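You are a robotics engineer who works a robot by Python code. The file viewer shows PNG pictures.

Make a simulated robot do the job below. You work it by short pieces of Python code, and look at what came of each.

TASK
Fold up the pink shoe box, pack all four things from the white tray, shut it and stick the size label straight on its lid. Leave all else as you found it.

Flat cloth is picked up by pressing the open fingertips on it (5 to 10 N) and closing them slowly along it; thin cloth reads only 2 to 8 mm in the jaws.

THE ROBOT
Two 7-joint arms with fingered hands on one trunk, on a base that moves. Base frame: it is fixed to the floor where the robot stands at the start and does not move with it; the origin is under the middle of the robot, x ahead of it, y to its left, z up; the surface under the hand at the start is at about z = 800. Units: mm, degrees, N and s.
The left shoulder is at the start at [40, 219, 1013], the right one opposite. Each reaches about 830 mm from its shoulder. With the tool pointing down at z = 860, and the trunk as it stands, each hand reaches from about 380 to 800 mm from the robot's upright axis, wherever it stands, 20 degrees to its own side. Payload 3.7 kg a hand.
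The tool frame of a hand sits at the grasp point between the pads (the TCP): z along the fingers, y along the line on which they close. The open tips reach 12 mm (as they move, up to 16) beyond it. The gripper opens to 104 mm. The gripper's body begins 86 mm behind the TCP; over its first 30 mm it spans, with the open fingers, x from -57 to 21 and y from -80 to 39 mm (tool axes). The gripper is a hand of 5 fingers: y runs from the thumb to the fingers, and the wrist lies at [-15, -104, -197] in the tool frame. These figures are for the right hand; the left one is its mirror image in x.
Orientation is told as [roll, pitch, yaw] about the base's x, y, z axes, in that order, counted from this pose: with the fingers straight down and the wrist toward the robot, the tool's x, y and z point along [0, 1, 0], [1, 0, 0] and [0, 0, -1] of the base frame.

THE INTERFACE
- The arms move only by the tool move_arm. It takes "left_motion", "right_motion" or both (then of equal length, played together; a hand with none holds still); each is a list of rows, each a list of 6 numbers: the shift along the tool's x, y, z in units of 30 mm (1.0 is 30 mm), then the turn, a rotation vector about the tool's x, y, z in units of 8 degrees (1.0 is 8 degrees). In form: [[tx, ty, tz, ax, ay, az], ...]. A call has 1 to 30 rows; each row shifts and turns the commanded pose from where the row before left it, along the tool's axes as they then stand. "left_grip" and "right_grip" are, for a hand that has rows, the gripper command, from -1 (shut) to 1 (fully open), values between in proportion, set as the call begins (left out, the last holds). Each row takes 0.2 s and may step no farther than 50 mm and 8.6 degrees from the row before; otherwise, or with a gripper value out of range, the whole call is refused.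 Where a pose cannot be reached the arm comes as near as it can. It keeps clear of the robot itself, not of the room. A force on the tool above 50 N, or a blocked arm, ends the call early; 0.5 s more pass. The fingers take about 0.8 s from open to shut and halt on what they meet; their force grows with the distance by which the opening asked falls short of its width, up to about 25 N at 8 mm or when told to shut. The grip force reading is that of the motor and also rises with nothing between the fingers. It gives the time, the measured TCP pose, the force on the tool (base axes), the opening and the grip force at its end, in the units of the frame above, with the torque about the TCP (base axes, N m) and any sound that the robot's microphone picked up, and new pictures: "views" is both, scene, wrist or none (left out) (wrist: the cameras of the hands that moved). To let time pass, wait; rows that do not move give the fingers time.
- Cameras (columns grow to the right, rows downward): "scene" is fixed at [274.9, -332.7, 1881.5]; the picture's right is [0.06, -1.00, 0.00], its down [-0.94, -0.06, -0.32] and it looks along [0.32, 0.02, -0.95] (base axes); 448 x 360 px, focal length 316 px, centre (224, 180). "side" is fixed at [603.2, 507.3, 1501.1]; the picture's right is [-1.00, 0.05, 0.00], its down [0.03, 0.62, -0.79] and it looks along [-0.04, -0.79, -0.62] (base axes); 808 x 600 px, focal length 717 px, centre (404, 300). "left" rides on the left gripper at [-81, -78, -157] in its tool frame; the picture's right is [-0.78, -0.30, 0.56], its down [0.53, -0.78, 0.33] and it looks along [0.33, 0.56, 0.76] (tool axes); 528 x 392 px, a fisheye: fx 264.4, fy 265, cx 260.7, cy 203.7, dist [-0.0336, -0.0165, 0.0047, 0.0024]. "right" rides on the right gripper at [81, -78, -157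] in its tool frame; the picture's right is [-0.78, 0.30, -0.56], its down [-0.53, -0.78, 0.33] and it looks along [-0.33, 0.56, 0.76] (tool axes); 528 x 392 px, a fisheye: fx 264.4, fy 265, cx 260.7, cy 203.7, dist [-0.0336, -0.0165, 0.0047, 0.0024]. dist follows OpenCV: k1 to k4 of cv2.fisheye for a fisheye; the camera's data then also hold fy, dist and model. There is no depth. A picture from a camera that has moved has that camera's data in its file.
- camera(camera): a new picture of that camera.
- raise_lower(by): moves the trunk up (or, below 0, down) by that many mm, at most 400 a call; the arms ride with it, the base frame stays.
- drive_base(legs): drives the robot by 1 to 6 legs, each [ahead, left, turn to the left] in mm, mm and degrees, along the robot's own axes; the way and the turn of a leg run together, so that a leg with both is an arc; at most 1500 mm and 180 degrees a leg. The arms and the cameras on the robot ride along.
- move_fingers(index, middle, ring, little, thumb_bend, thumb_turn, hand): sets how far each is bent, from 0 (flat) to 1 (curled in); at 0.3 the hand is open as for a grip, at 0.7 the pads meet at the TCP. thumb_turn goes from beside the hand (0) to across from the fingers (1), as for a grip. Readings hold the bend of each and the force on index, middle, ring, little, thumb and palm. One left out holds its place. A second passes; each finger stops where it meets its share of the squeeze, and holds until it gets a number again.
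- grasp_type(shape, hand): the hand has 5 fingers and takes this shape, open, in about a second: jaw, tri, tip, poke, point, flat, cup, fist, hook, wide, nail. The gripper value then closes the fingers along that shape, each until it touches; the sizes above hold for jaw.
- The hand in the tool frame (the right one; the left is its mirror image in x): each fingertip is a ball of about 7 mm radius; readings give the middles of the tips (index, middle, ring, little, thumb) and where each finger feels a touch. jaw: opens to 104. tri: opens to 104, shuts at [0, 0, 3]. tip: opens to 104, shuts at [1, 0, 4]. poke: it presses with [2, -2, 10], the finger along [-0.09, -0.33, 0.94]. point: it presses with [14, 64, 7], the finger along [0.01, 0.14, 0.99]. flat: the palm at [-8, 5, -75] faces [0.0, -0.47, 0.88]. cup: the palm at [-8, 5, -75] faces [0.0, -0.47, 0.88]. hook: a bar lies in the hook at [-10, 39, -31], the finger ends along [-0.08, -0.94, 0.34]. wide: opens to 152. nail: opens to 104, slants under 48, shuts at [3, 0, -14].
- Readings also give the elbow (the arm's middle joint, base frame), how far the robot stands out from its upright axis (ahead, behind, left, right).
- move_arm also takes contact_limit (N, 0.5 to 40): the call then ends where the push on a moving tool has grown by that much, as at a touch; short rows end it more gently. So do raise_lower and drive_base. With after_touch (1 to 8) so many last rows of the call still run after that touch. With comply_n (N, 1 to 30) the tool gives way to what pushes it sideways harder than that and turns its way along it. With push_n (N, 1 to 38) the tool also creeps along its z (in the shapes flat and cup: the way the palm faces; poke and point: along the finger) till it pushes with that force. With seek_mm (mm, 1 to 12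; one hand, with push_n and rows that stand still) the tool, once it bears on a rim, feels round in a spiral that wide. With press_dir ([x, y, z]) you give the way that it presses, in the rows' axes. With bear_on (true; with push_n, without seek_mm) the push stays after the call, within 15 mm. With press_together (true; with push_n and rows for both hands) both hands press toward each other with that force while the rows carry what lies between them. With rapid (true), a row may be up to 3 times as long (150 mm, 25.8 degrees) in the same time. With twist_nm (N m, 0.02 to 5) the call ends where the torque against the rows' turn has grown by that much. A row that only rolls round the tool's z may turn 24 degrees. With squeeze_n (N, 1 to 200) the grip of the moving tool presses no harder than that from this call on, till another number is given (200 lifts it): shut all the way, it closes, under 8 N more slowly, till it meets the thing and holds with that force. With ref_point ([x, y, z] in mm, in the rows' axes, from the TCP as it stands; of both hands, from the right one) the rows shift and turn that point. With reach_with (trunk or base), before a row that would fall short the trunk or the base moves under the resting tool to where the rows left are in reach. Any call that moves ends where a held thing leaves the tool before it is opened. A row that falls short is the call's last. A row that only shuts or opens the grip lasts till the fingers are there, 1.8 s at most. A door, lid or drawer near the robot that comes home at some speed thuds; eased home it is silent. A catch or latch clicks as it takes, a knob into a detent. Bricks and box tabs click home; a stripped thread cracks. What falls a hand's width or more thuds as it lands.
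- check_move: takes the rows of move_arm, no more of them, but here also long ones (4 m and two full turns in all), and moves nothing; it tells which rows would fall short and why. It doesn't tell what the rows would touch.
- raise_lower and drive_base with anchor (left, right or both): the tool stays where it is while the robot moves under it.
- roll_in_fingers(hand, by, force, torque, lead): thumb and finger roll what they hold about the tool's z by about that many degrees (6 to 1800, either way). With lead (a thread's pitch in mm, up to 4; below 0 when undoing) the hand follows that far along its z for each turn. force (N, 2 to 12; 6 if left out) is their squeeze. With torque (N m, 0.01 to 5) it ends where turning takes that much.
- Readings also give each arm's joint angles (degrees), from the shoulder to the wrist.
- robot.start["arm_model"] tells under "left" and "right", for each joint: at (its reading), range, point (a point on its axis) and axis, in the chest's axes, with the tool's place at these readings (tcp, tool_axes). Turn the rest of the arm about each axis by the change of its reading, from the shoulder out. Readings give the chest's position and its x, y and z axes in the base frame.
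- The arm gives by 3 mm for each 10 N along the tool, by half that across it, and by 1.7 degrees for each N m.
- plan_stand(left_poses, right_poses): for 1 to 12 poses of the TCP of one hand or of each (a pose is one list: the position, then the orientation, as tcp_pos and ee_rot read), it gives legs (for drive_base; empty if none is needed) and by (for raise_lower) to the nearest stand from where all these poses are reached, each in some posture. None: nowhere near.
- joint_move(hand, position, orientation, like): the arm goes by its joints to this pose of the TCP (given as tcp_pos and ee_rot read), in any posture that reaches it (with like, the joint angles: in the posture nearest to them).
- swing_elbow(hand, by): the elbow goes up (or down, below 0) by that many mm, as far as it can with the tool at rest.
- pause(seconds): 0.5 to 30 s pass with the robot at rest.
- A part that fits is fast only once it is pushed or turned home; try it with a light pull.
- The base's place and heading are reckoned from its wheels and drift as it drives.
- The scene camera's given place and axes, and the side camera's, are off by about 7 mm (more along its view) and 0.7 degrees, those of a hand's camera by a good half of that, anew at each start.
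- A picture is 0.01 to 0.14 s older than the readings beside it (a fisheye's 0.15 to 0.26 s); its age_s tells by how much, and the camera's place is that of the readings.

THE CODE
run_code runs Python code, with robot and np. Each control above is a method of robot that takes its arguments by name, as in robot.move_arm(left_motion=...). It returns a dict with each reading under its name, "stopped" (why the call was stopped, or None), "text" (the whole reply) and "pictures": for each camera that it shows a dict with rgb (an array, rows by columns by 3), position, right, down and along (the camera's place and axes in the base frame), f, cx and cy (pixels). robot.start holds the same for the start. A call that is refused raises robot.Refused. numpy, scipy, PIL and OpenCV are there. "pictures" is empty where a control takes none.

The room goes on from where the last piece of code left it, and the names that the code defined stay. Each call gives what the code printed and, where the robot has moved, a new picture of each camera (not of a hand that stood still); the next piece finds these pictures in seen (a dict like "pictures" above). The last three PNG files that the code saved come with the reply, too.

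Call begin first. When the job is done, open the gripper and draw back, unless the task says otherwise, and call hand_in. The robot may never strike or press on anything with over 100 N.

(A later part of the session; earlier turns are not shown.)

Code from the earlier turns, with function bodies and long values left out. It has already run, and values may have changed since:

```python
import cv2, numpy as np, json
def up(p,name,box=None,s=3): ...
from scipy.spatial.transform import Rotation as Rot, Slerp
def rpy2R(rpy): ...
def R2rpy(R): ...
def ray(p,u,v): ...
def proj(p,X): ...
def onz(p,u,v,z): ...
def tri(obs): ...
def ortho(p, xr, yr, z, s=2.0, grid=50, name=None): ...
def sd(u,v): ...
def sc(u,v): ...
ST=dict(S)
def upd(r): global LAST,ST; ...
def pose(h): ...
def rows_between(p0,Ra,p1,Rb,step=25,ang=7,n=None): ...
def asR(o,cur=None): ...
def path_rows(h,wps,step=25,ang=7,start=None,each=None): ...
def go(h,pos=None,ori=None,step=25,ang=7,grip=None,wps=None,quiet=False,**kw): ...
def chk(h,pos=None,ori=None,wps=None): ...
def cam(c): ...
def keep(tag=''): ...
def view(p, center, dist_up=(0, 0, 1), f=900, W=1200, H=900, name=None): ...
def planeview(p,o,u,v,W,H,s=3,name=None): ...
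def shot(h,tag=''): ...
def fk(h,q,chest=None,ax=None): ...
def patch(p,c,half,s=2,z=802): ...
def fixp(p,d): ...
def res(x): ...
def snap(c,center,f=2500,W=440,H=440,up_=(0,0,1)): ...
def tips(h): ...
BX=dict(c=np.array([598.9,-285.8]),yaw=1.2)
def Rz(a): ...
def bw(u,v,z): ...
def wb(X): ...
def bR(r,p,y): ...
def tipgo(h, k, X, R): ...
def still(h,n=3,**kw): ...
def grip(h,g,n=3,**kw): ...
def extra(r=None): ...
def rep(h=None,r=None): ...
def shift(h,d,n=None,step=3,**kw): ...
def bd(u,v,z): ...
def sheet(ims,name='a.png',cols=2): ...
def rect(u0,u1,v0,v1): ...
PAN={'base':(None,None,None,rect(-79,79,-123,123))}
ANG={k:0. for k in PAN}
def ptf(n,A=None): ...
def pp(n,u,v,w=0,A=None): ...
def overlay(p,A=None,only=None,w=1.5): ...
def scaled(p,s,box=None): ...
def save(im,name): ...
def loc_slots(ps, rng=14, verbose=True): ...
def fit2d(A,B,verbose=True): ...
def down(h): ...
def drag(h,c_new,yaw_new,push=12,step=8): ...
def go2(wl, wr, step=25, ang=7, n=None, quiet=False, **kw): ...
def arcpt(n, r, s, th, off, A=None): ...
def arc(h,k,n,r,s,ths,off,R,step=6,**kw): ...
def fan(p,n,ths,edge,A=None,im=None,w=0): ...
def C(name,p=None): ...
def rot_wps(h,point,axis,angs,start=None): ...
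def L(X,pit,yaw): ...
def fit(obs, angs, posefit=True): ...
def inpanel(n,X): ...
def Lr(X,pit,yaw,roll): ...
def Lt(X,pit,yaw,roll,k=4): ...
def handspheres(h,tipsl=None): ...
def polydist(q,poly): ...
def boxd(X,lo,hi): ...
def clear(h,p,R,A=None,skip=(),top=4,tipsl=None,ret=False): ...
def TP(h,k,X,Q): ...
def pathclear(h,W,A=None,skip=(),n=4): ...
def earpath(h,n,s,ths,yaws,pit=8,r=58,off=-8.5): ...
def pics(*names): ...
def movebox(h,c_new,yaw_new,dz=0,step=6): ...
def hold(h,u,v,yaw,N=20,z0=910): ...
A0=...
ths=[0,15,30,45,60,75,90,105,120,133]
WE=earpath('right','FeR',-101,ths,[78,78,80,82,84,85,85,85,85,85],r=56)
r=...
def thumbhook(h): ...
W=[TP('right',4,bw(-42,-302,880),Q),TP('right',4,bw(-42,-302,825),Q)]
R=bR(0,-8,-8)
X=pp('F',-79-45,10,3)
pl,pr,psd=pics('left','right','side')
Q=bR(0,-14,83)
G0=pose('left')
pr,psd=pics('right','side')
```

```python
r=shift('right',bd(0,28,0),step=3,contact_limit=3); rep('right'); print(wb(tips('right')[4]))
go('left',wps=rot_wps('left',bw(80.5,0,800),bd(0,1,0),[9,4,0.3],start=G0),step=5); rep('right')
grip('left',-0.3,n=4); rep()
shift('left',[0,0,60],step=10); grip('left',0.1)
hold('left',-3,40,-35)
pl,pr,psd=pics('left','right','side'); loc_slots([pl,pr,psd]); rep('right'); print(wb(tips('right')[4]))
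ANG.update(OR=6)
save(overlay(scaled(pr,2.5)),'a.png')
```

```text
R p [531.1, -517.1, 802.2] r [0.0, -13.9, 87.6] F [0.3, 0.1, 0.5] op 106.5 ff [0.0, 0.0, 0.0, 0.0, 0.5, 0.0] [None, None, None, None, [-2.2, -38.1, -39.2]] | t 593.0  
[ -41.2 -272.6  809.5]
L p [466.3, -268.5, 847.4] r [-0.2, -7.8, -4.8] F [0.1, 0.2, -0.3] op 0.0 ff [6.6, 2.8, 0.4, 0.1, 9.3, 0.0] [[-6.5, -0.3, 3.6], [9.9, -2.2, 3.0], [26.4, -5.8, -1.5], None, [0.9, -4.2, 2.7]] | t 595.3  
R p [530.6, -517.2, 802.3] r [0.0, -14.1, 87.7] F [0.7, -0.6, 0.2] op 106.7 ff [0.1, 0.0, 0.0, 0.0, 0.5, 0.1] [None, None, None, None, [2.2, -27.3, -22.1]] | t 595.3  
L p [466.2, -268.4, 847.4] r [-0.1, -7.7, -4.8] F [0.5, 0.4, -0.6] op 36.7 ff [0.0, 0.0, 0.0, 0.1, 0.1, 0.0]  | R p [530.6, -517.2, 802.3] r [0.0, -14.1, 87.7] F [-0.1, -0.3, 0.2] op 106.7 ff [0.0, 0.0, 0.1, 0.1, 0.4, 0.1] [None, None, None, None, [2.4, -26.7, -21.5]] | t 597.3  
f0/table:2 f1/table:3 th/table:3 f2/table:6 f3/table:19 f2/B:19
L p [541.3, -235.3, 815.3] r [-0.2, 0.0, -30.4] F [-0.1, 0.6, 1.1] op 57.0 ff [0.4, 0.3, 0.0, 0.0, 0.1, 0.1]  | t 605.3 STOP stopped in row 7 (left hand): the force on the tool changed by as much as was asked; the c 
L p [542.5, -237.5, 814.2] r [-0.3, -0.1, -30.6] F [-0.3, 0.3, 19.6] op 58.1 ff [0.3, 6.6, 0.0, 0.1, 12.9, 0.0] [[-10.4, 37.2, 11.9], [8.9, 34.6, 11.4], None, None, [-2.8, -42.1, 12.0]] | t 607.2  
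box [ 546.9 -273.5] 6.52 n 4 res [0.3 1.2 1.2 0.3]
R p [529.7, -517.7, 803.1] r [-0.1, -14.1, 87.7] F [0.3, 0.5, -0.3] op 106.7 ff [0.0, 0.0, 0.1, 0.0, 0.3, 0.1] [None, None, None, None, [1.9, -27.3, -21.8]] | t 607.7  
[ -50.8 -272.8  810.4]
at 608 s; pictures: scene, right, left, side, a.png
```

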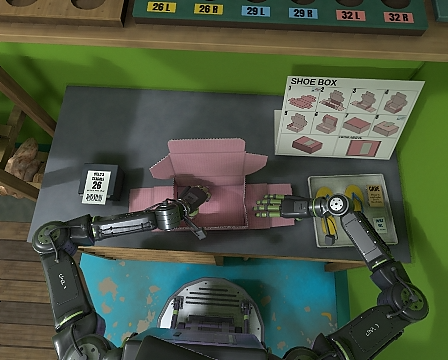

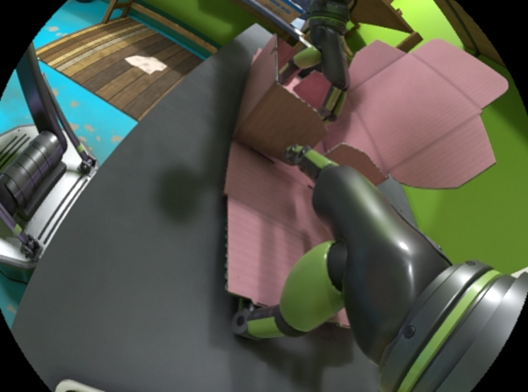

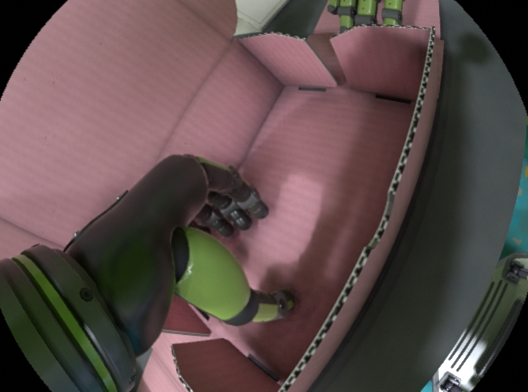

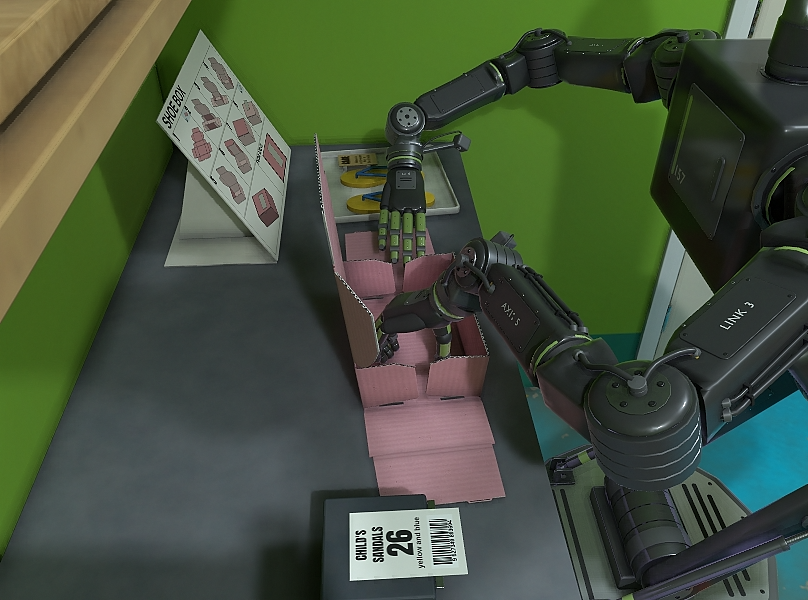

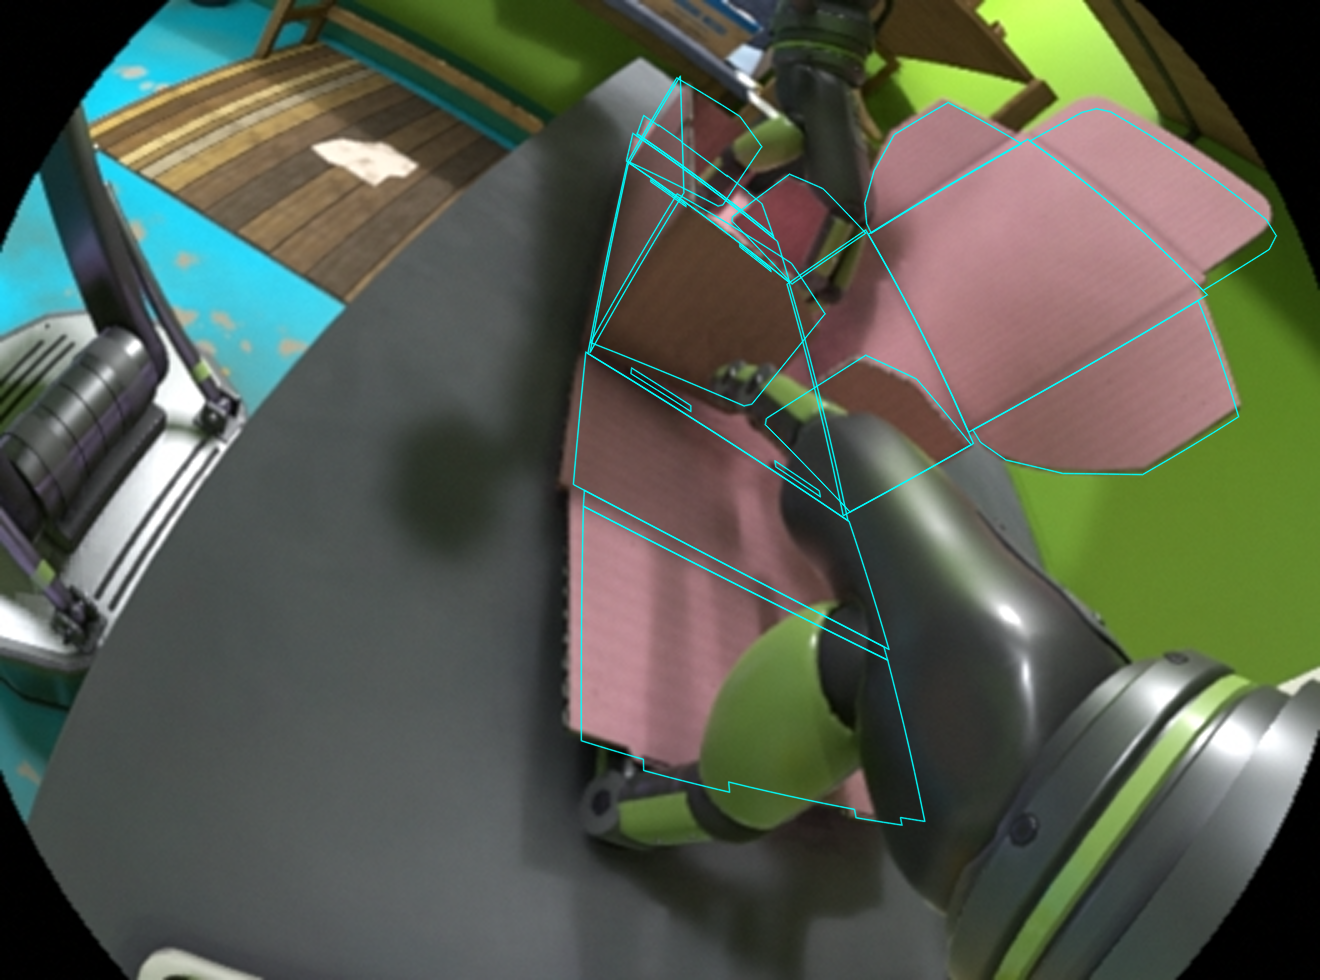

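```python
W=[];TH=[8,16,26,36,48,60,72]
for t in TH:
    Q=bR(0,-14-min(t,30)*0.4,82);W.append(TP('right',4,arcpt('OR',148,-45,t,-10),Q))
    A=dict(ANG);A['OR']=t;print(t,clear('right',*W[-1],A=A))
for i in (0,2,4):
    r=go('right',wps=W[i:i+(3 if i==4 else 2)],step=6,contact_limit=5)
    if r['stopped']:break
pl,pr,psd=pics('left','right','side'); loc_slots([pl,pr,psd])
ANG.update(OR=66,SR=6,IR=6)
save(overlay(scaled(pr,2.5)),'a.png');save(overlay(scaled(pl,2.5)),'b.png')
```

```text
8 th/IR:-4 th/table:4 f1/FeR:23 th/tray:27
16 th/IR:-1 f1/FeR:23 th/table:25 f0/FeR:29
26 th/IR:1 f1/FeR:34 f0/FeR:36 palm/IR:46
36 th/IR:1 palm/IR:44 f0/FeR:51 f1/FeR:52
48 th/IR:1 palm/IR:43 f0/IR:51 f2/IR:51
60 th/IR:0 palm/IR:42 f0/IR:49 f2/IR:50
72 th/IR:1 palm/IR:42 f0/IR:48 f2/IR:49
R p [535.6, -510.7, 828.1] r [0.2, -20.2, 88.5] F [0.0, 0.5, -0.9] op 107.3 ff [0.0, 0.0, 0.1, 0.1, 0.6, 0.0] [None, None, None, None, [1.6, -25.7, -19.5]] | t 610.2  
R p [531.7, -491.7, 879.8] r [0.2, -25.9, 88.6] F [-0.1, -0.7, -1.1] op 107.3 ff [0.0, 0.1, 0.1, 0.0, 1.0, 0.0] [None, None, None, None, [1.4, -24.4, -16.7]] | t 612.8  
R p [525.2, -424.0, 940.5] r [-0.2, -26.2, 88.5] F [0.0, -0.8, -0.5] op 107.3 ff [0.1, 0.1, 0.0, 0.0, 0.7, 0.1] [None, None, None, None, [1.8, -24.1, -12.7]] | t 617.1  
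box [ 546.3 -273.3] 6.11 n 4 res [1.3 1.6 1.  0.6]
at 618 s; pictures: scene, right, side, a.png, b.png
```

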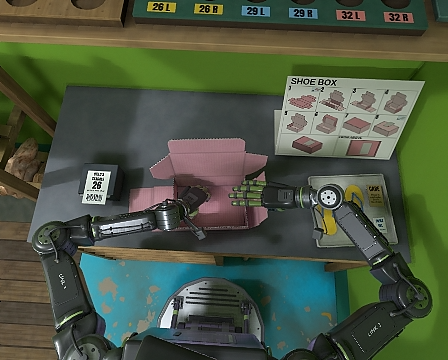

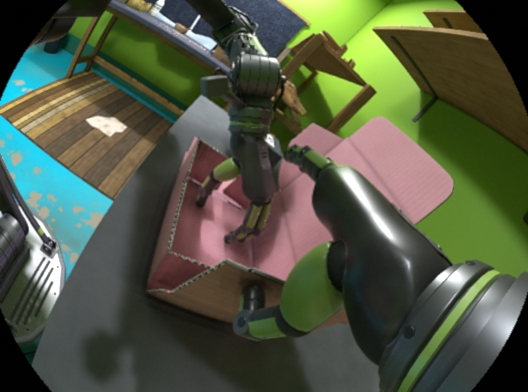

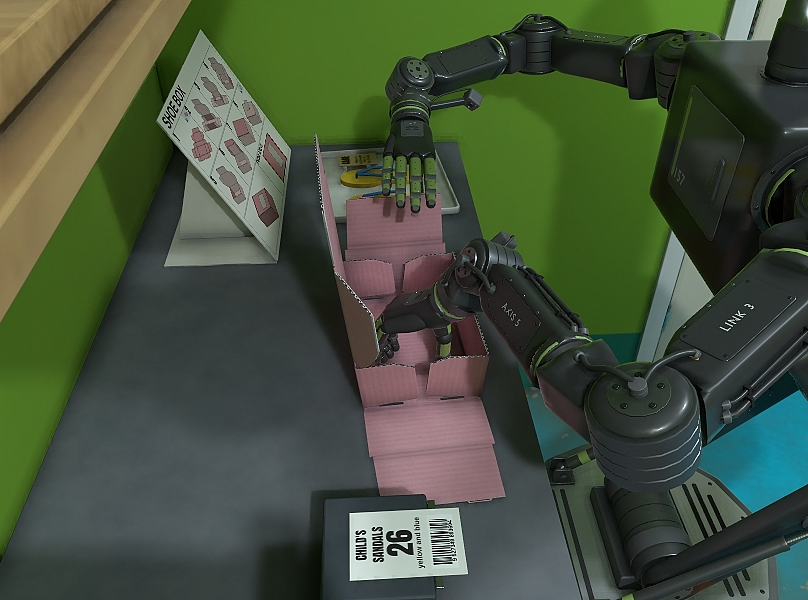

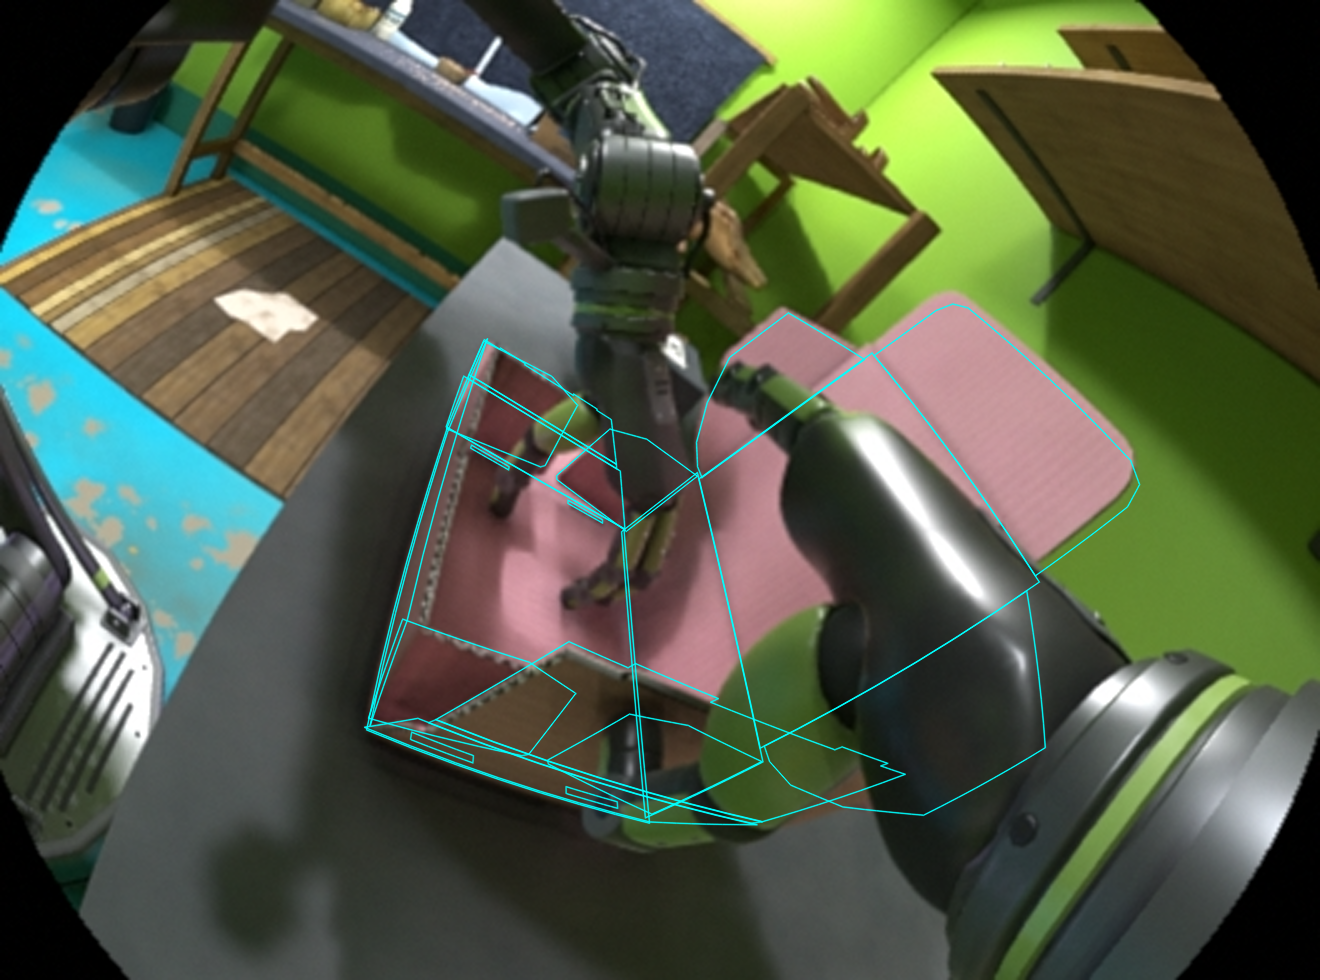

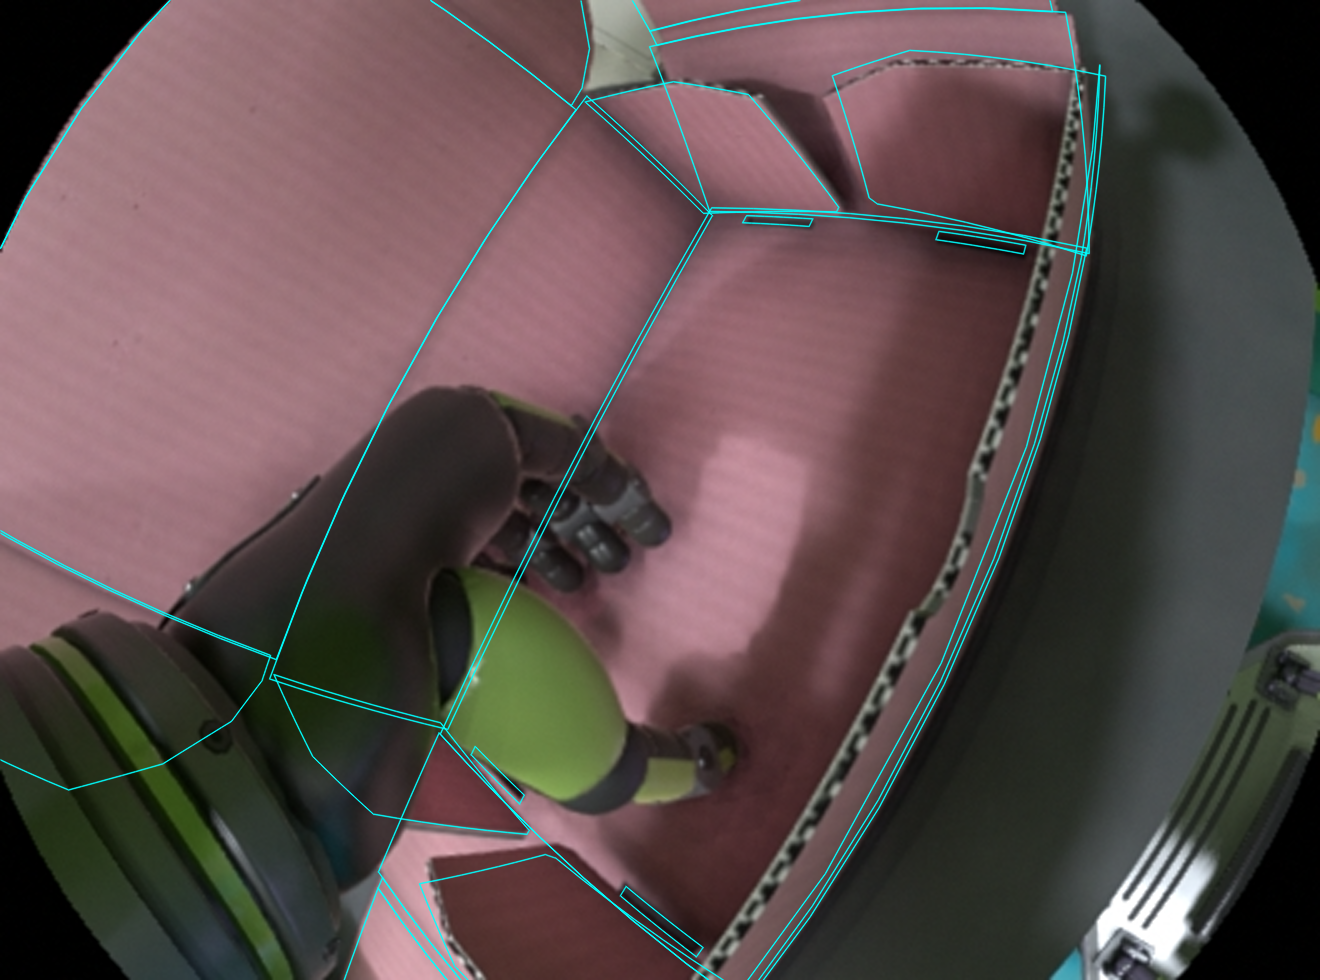

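```python
import inspect
print(BX, ANG)
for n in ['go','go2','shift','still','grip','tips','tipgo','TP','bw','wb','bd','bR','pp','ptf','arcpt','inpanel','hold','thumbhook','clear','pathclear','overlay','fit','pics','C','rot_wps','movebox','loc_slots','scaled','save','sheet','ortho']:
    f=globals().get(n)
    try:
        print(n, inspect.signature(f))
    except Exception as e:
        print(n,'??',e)
print(PAN)
rep('left');rep('right')
ps=pics('scene','side','left','right')
print(type(ps))
```

```text
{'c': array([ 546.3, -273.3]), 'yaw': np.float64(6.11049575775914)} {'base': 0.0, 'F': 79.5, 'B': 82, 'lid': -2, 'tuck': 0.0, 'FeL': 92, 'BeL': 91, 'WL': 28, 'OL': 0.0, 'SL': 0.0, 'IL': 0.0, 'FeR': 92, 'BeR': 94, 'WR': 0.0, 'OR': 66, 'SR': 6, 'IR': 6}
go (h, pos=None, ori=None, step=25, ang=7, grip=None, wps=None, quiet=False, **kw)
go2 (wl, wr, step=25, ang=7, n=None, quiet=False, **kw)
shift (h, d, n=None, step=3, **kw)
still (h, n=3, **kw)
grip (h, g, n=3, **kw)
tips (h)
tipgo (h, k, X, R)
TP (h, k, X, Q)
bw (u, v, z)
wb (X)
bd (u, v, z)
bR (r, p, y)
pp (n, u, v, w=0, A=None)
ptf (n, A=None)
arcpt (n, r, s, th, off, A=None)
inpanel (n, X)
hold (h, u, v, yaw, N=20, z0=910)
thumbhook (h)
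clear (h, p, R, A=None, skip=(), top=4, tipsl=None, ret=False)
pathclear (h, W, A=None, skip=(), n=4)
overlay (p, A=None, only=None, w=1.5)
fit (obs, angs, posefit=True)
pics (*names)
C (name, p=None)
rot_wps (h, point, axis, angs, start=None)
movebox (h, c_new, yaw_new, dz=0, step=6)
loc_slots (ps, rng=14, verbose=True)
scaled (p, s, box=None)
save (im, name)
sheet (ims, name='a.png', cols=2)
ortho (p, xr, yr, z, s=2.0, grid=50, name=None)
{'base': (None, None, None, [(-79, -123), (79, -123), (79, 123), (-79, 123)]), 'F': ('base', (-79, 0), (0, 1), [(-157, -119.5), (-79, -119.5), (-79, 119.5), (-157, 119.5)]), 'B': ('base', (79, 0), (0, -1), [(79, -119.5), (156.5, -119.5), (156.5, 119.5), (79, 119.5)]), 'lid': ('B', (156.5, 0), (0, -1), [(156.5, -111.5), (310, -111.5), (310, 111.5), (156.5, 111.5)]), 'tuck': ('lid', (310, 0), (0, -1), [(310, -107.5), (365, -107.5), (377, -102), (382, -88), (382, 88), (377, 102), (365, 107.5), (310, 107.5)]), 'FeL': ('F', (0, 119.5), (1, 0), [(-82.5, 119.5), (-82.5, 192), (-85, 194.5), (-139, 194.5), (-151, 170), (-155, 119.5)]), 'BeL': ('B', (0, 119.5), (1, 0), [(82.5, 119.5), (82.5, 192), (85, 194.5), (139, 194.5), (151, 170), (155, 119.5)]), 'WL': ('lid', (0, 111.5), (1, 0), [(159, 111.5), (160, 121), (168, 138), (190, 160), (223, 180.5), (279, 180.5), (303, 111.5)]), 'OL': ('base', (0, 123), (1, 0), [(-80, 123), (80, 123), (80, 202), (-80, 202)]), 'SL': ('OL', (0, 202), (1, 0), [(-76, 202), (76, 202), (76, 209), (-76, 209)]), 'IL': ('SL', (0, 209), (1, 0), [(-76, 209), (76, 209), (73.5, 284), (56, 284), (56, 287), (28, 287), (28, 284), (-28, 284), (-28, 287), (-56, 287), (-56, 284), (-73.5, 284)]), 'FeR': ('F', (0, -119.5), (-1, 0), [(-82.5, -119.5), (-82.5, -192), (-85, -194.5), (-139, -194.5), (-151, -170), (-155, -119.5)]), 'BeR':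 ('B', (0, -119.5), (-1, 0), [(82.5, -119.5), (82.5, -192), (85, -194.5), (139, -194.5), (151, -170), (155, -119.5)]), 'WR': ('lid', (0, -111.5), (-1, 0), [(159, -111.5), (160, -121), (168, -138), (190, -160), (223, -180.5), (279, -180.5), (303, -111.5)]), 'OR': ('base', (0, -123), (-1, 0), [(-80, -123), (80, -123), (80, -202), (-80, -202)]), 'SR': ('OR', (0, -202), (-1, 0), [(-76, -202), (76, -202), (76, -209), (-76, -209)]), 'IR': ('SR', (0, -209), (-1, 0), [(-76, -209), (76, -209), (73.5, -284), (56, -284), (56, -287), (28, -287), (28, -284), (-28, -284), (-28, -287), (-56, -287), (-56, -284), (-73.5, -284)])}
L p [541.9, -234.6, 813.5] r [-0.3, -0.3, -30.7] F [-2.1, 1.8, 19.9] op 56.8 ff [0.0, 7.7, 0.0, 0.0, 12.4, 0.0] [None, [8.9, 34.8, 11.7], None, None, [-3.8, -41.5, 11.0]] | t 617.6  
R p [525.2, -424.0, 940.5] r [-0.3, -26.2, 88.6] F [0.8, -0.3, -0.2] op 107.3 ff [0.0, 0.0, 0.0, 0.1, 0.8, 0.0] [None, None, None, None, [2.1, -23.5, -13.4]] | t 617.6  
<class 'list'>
at 618 s; pictures: scene, side
```

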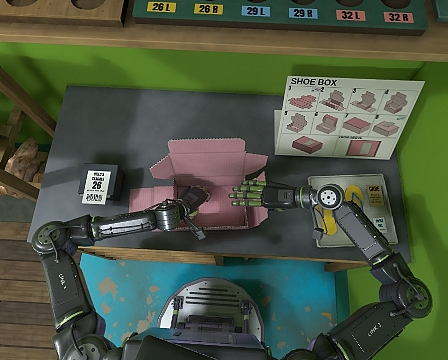

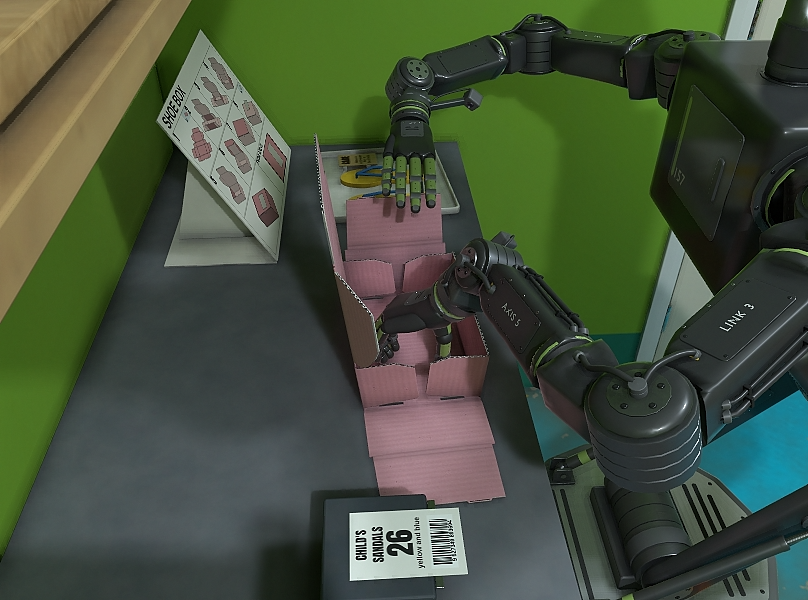

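```python
ANG['F']=84
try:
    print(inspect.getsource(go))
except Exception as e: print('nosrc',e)
ims=[]
for p in ps:
    o=overlay(p)
    print(type(o), getattr(o,'shape',None) if not isinstance(o,dict) else o.keys())
    ims.append(o)
print([ (k,v) for k,v in LAST.items() if k not in('text','pictures')] if isinstance(LAST,dict) else LAST)
```

```text
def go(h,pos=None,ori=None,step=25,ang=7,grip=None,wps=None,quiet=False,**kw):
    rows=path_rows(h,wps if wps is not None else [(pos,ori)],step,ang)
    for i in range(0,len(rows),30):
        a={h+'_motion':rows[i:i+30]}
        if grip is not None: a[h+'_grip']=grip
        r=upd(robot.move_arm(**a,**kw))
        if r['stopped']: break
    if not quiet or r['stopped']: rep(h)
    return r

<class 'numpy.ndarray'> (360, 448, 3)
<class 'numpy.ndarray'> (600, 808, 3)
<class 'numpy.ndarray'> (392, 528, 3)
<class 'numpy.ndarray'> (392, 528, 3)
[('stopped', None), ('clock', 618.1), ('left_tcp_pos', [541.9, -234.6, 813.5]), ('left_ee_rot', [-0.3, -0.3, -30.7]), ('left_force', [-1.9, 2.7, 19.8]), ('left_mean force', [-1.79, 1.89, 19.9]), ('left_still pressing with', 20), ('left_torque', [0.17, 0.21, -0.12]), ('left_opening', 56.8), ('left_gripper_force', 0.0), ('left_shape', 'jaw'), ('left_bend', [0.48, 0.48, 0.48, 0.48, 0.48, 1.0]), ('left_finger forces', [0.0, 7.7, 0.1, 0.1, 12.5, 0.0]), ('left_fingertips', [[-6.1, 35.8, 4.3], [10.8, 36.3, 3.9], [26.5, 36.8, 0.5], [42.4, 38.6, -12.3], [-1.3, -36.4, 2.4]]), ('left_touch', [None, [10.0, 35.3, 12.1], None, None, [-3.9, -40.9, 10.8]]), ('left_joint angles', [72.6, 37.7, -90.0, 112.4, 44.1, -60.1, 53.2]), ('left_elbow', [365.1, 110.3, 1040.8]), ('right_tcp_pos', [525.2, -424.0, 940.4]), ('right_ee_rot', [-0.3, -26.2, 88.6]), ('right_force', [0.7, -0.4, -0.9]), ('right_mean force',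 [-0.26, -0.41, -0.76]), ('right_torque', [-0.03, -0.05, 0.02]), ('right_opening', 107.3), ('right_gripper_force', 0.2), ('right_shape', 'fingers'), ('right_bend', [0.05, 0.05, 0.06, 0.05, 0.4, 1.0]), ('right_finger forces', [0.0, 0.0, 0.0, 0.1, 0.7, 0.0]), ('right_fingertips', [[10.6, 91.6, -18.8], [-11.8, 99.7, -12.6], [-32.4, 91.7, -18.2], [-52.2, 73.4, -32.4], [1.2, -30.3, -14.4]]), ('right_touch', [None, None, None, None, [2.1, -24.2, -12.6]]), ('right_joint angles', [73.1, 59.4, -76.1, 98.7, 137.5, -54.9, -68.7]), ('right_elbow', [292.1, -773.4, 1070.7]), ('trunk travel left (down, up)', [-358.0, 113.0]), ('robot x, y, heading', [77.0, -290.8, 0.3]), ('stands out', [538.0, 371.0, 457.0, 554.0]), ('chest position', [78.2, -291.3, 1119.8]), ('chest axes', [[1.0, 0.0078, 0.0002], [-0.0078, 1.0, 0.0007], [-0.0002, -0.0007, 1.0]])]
at 618 s; pictures: none, as the robot has not moved
```

```python
sheet(ims[2:],'a.png')
```

```text
at 618 s; pictures: a.png
```

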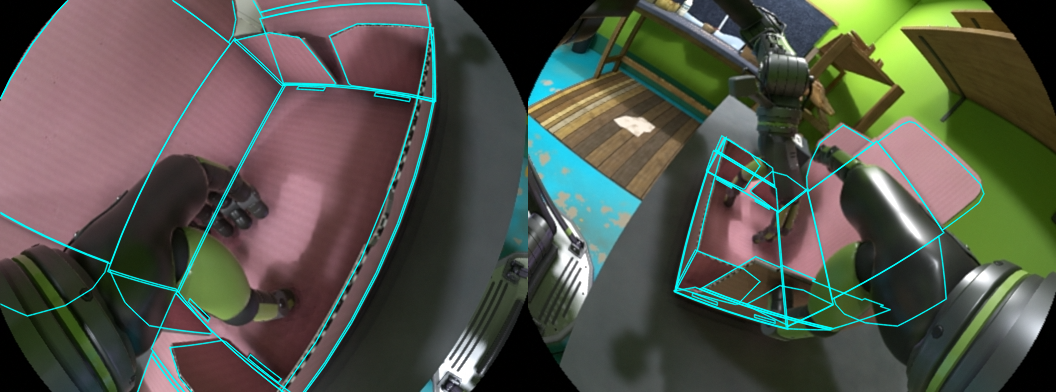

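```python
h='right'
p0,R0=pose(h)
print(wb(tips(h)[4]), wb(arcpt('OR',148,-45,72,-10,dict(ANG,SR=0,IR=0))))
A0=dict(ANG,SR=0,IR=0)
W=[TP(h,4,arcpt('OR',148,-45,th,-10,A0),R0) for th in (80,88,95)]
chk(h,wps=W)
for w,th in zip(W,(80,88,95)):
    print(clear(h,*w,A=dict(ANG,OR=min(th-6,90)),skip=('IR',)))
    r=go(h,wps=[w],step=5)
    if r['stopped']: break
    still(h,3);print(ST['right_mean force'],ST['right_finger forces'],ST['left_tcp_pos'])
ps=pics('side','left','right')
ANG.update(OR=88,SR=6,IR=6)
sheet([overlay(ps[1]),overlay(ps[2]),ps[1]['rgb'],ps[2]['rgb']])
```

```text
[  -4.1 -153.7  939.2] [ -45.  -178.2  939.2]
every row is in reach
right fingertips at the last pose, as now bent (base frame): [[673.0, -403.0, 941.0], [682.0, -425.0, 935.0], [674.0, -446.0, 940.0], [656.0, -466.0, 955.0], [551.0, -412.0, 937.0]]
th/SR:53 th/OR:60 th/FeR:69 th/F:78
R p [545.2, -416.5, 937.6] r [-0.1, -0.7, 1.6] F [-4.4, -1.5, 0.3] op 108.1 ff [6.7, 0.0, 0.0, 0.1, 7.3, 0.1] [[13.0, 88.1, -21.9], None, None, None, [0.4, -50.9, -23.5]] | t 621.4  
[-4.89, -1.55, 0.48] [6.3, 0.0, 0.0, 0.0, 6.9, 0.0] [542.1, -234.6, 813.3]
th/SR:54 th/OR:61 th/FeR:65 th/F:78
R p [583.1, -392.0, 932.4] r [-0.2, -0.1, -1.4] F [-0.2, -0.9, 0.5] op 109.6 ff [0.0, 0.3, 0.0, 0.1, 1.0, 0.0] [None, [-6.4, 105.9, -9.4], None, None, [6.5, -52.8, -18.1]] | t 625.5 STOP stopped in row 10 (right hand): the held thing left the tool; the commanded pose is now th
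at 626 s; pictures: scene, right, left, side, a.png
```

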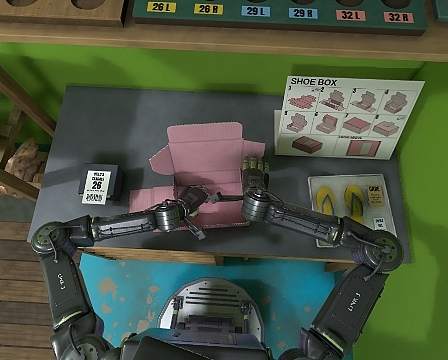

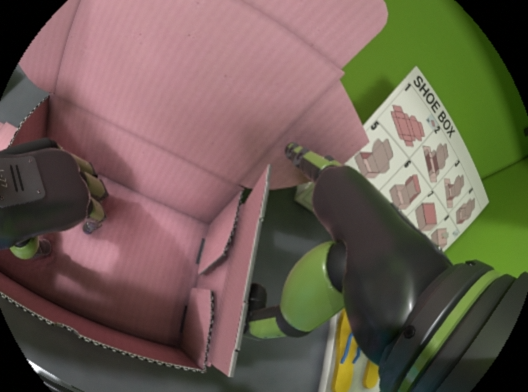

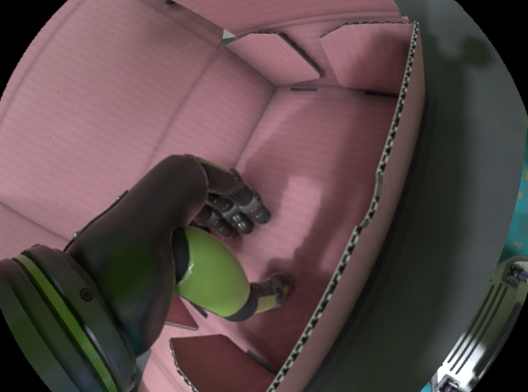

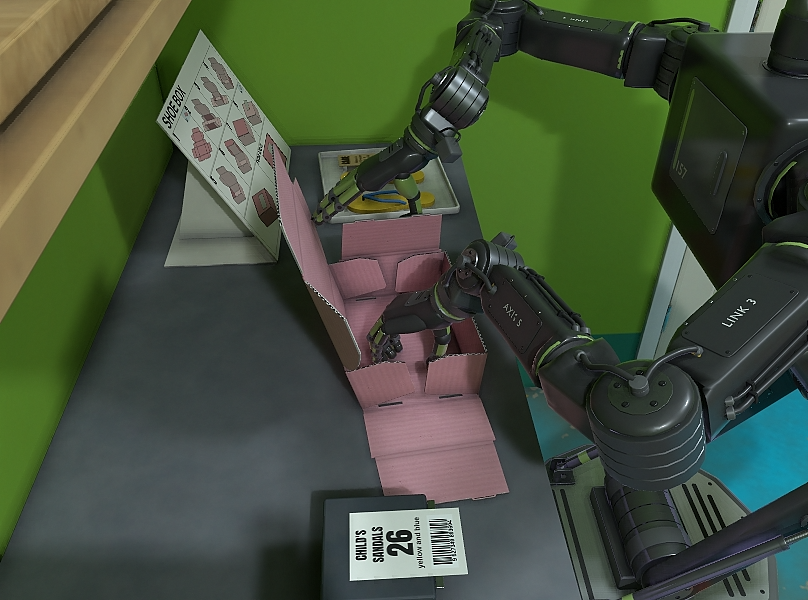

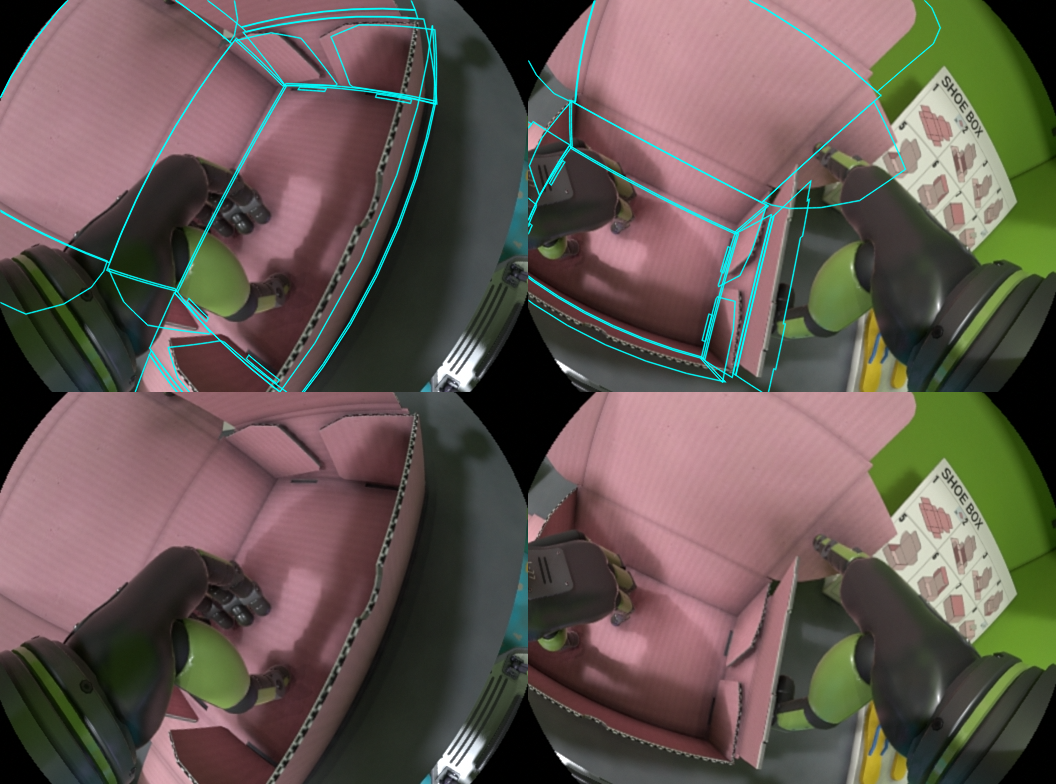

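```python
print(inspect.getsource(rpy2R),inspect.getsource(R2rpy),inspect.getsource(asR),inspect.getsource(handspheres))
R0=np.array([[0,1,0],[1,0,0],[0,0,-1.]])
_RBASE=R0.copy()
def rpy2R(e): return Rot.from_euler('xyz',np.array(e,float),degrees=True).as_matrix()@_RBASE
def R2rpy(R): return Rot.from_matrix(R@_RBASE.T).as_euler('xyz',degrees=True)
import types,builtins
used={}
def names(co):
    s=set(co.co_names)
    for c in co.co_consts:
        if isinstance(c,types.CodeType): s|=names(c)
    return s
for k_,f_ in list(globals().items()):
    if isinstance(f_,types.FunctionType) and f_.__globals__ is globals():
        for nm_ in names(f_.__code__):
            if nm_ in globals() and not isinstance(globals()[nm_],(types.FunctionType,types.ModuleType,type)): used.setdefault(nm_,[]).append(k_)
print(used)
print(fk('right',ST['right_joint angles'])[:2], pose('right'))
print(fk('left',ST['left_joint angles'])[:2], pose('left'))
```

```text
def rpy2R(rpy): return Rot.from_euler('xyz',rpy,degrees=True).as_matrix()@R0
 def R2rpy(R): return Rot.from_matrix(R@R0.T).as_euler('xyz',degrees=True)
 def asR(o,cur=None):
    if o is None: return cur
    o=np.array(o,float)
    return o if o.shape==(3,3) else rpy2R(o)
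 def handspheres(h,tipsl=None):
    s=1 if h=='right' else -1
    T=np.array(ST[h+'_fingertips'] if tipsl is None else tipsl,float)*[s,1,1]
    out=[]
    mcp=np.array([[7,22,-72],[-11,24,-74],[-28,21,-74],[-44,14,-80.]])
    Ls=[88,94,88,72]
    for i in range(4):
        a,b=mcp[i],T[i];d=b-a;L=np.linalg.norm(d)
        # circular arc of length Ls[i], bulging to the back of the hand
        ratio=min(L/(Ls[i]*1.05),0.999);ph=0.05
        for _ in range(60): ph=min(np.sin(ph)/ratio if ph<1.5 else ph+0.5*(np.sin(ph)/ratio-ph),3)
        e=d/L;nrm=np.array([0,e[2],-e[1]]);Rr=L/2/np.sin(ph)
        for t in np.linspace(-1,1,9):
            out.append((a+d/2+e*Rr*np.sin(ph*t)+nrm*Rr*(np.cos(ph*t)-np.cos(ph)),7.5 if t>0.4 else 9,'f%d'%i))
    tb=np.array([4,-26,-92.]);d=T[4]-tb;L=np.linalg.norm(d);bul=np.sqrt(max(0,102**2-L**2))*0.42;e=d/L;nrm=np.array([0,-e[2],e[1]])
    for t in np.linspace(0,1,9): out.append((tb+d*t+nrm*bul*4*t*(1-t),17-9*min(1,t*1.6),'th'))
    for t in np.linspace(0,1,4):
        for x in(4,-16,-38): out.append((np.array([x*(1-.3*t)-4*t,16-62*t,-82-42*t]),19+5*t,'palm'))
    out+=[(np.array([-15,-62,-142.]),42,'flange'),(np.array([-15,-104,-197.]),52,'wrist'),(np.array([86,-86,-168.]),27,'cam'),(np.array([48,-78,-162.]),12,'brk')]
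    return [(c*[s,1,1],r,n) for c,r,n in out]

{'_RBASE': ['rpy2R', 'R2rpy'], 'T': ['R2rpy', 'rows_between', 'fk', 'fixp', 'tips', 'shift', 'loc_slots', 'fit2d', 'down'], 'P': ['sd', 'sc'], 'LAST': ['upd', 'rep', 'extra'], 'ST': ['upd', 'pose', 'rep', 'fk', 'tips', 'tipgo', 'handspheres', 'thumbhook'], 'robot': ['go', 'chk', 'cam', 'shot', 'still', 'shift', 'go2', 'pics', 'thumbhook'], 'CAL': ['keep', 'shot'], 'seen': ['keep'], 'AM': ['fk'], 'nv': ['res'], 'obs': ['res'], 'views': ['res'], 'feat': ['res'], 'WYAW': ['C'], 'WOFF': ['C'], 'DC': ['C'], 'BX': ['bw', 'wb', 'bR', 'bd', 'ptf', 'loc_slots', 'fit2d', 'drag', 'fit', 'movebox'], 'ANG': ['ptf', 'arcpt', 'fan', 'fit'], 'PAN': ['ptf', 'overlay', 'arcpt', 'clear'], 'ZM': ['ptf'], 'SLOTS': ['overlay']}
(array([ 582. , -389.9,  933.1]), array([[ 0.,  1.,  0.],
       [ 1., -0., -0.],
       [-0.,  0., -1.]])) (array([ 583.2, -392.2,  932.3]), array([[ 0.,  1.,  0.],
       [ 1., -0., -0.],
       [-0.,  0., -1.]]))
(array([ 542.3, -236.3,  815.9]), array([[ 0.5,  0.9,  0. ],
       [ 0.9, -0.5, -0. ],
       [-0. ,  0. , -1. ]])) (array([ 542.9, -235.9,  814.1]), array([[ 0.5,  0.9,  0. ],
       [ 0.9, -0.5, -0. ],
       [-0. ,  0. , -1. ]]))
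at 626 s; pictures: none, as the robot has not moved
```

```python
ps=pics('side','left','right','scene')
loc_slots(ps[:3],rng=18)
print(BX)
ANG.update(F=88,B=72,lid=-5,OR=88,SR=6,IR=6)
rep()
qs=[scaled(ps[0],2.6,(250,130,530,510)),scaled(ps[2],2.2,(0,0,400,392))]
save(overlay(qs[0]),'a.png');save(overlay(qs[1]),'b.png');save(overlay(scaled(ps[1],2)),'c.png')
```

```text
box [ 552.6 -275. ] 8.54 n 3 res [0.8 0.3 0.5]
{'c': array([ 552.6, -275. ]), 'yaw': np.float64(8.541722542560326)}
L p [542.7, -236.4, 814.1] r [-0.5, -0.4, -30.2] F [-0.2, -0.5, 19.1] op 48.4 ff [4.2, 1.1, 0.1, 0.0, 14.7, 0.0] [[-10.0, 31.5, 11.8], [11.0, 31.8, 10.8], None, None, [-5.3, -29.4, 11.2]] | R p [583.6, -392.4, 932.3] r [-0.2, -0.1, -1.4] F [-0.1, -0.3, 0.4] op 109.6 ff [0.0, 0.1, 0.0, 0.1, 0.7, 0.0] [None, None, None, None, [6.5, -53.2, -18.8]] | t 626.6
at 627 s; pictures: scene, side, a.png, b.png, c.png
```

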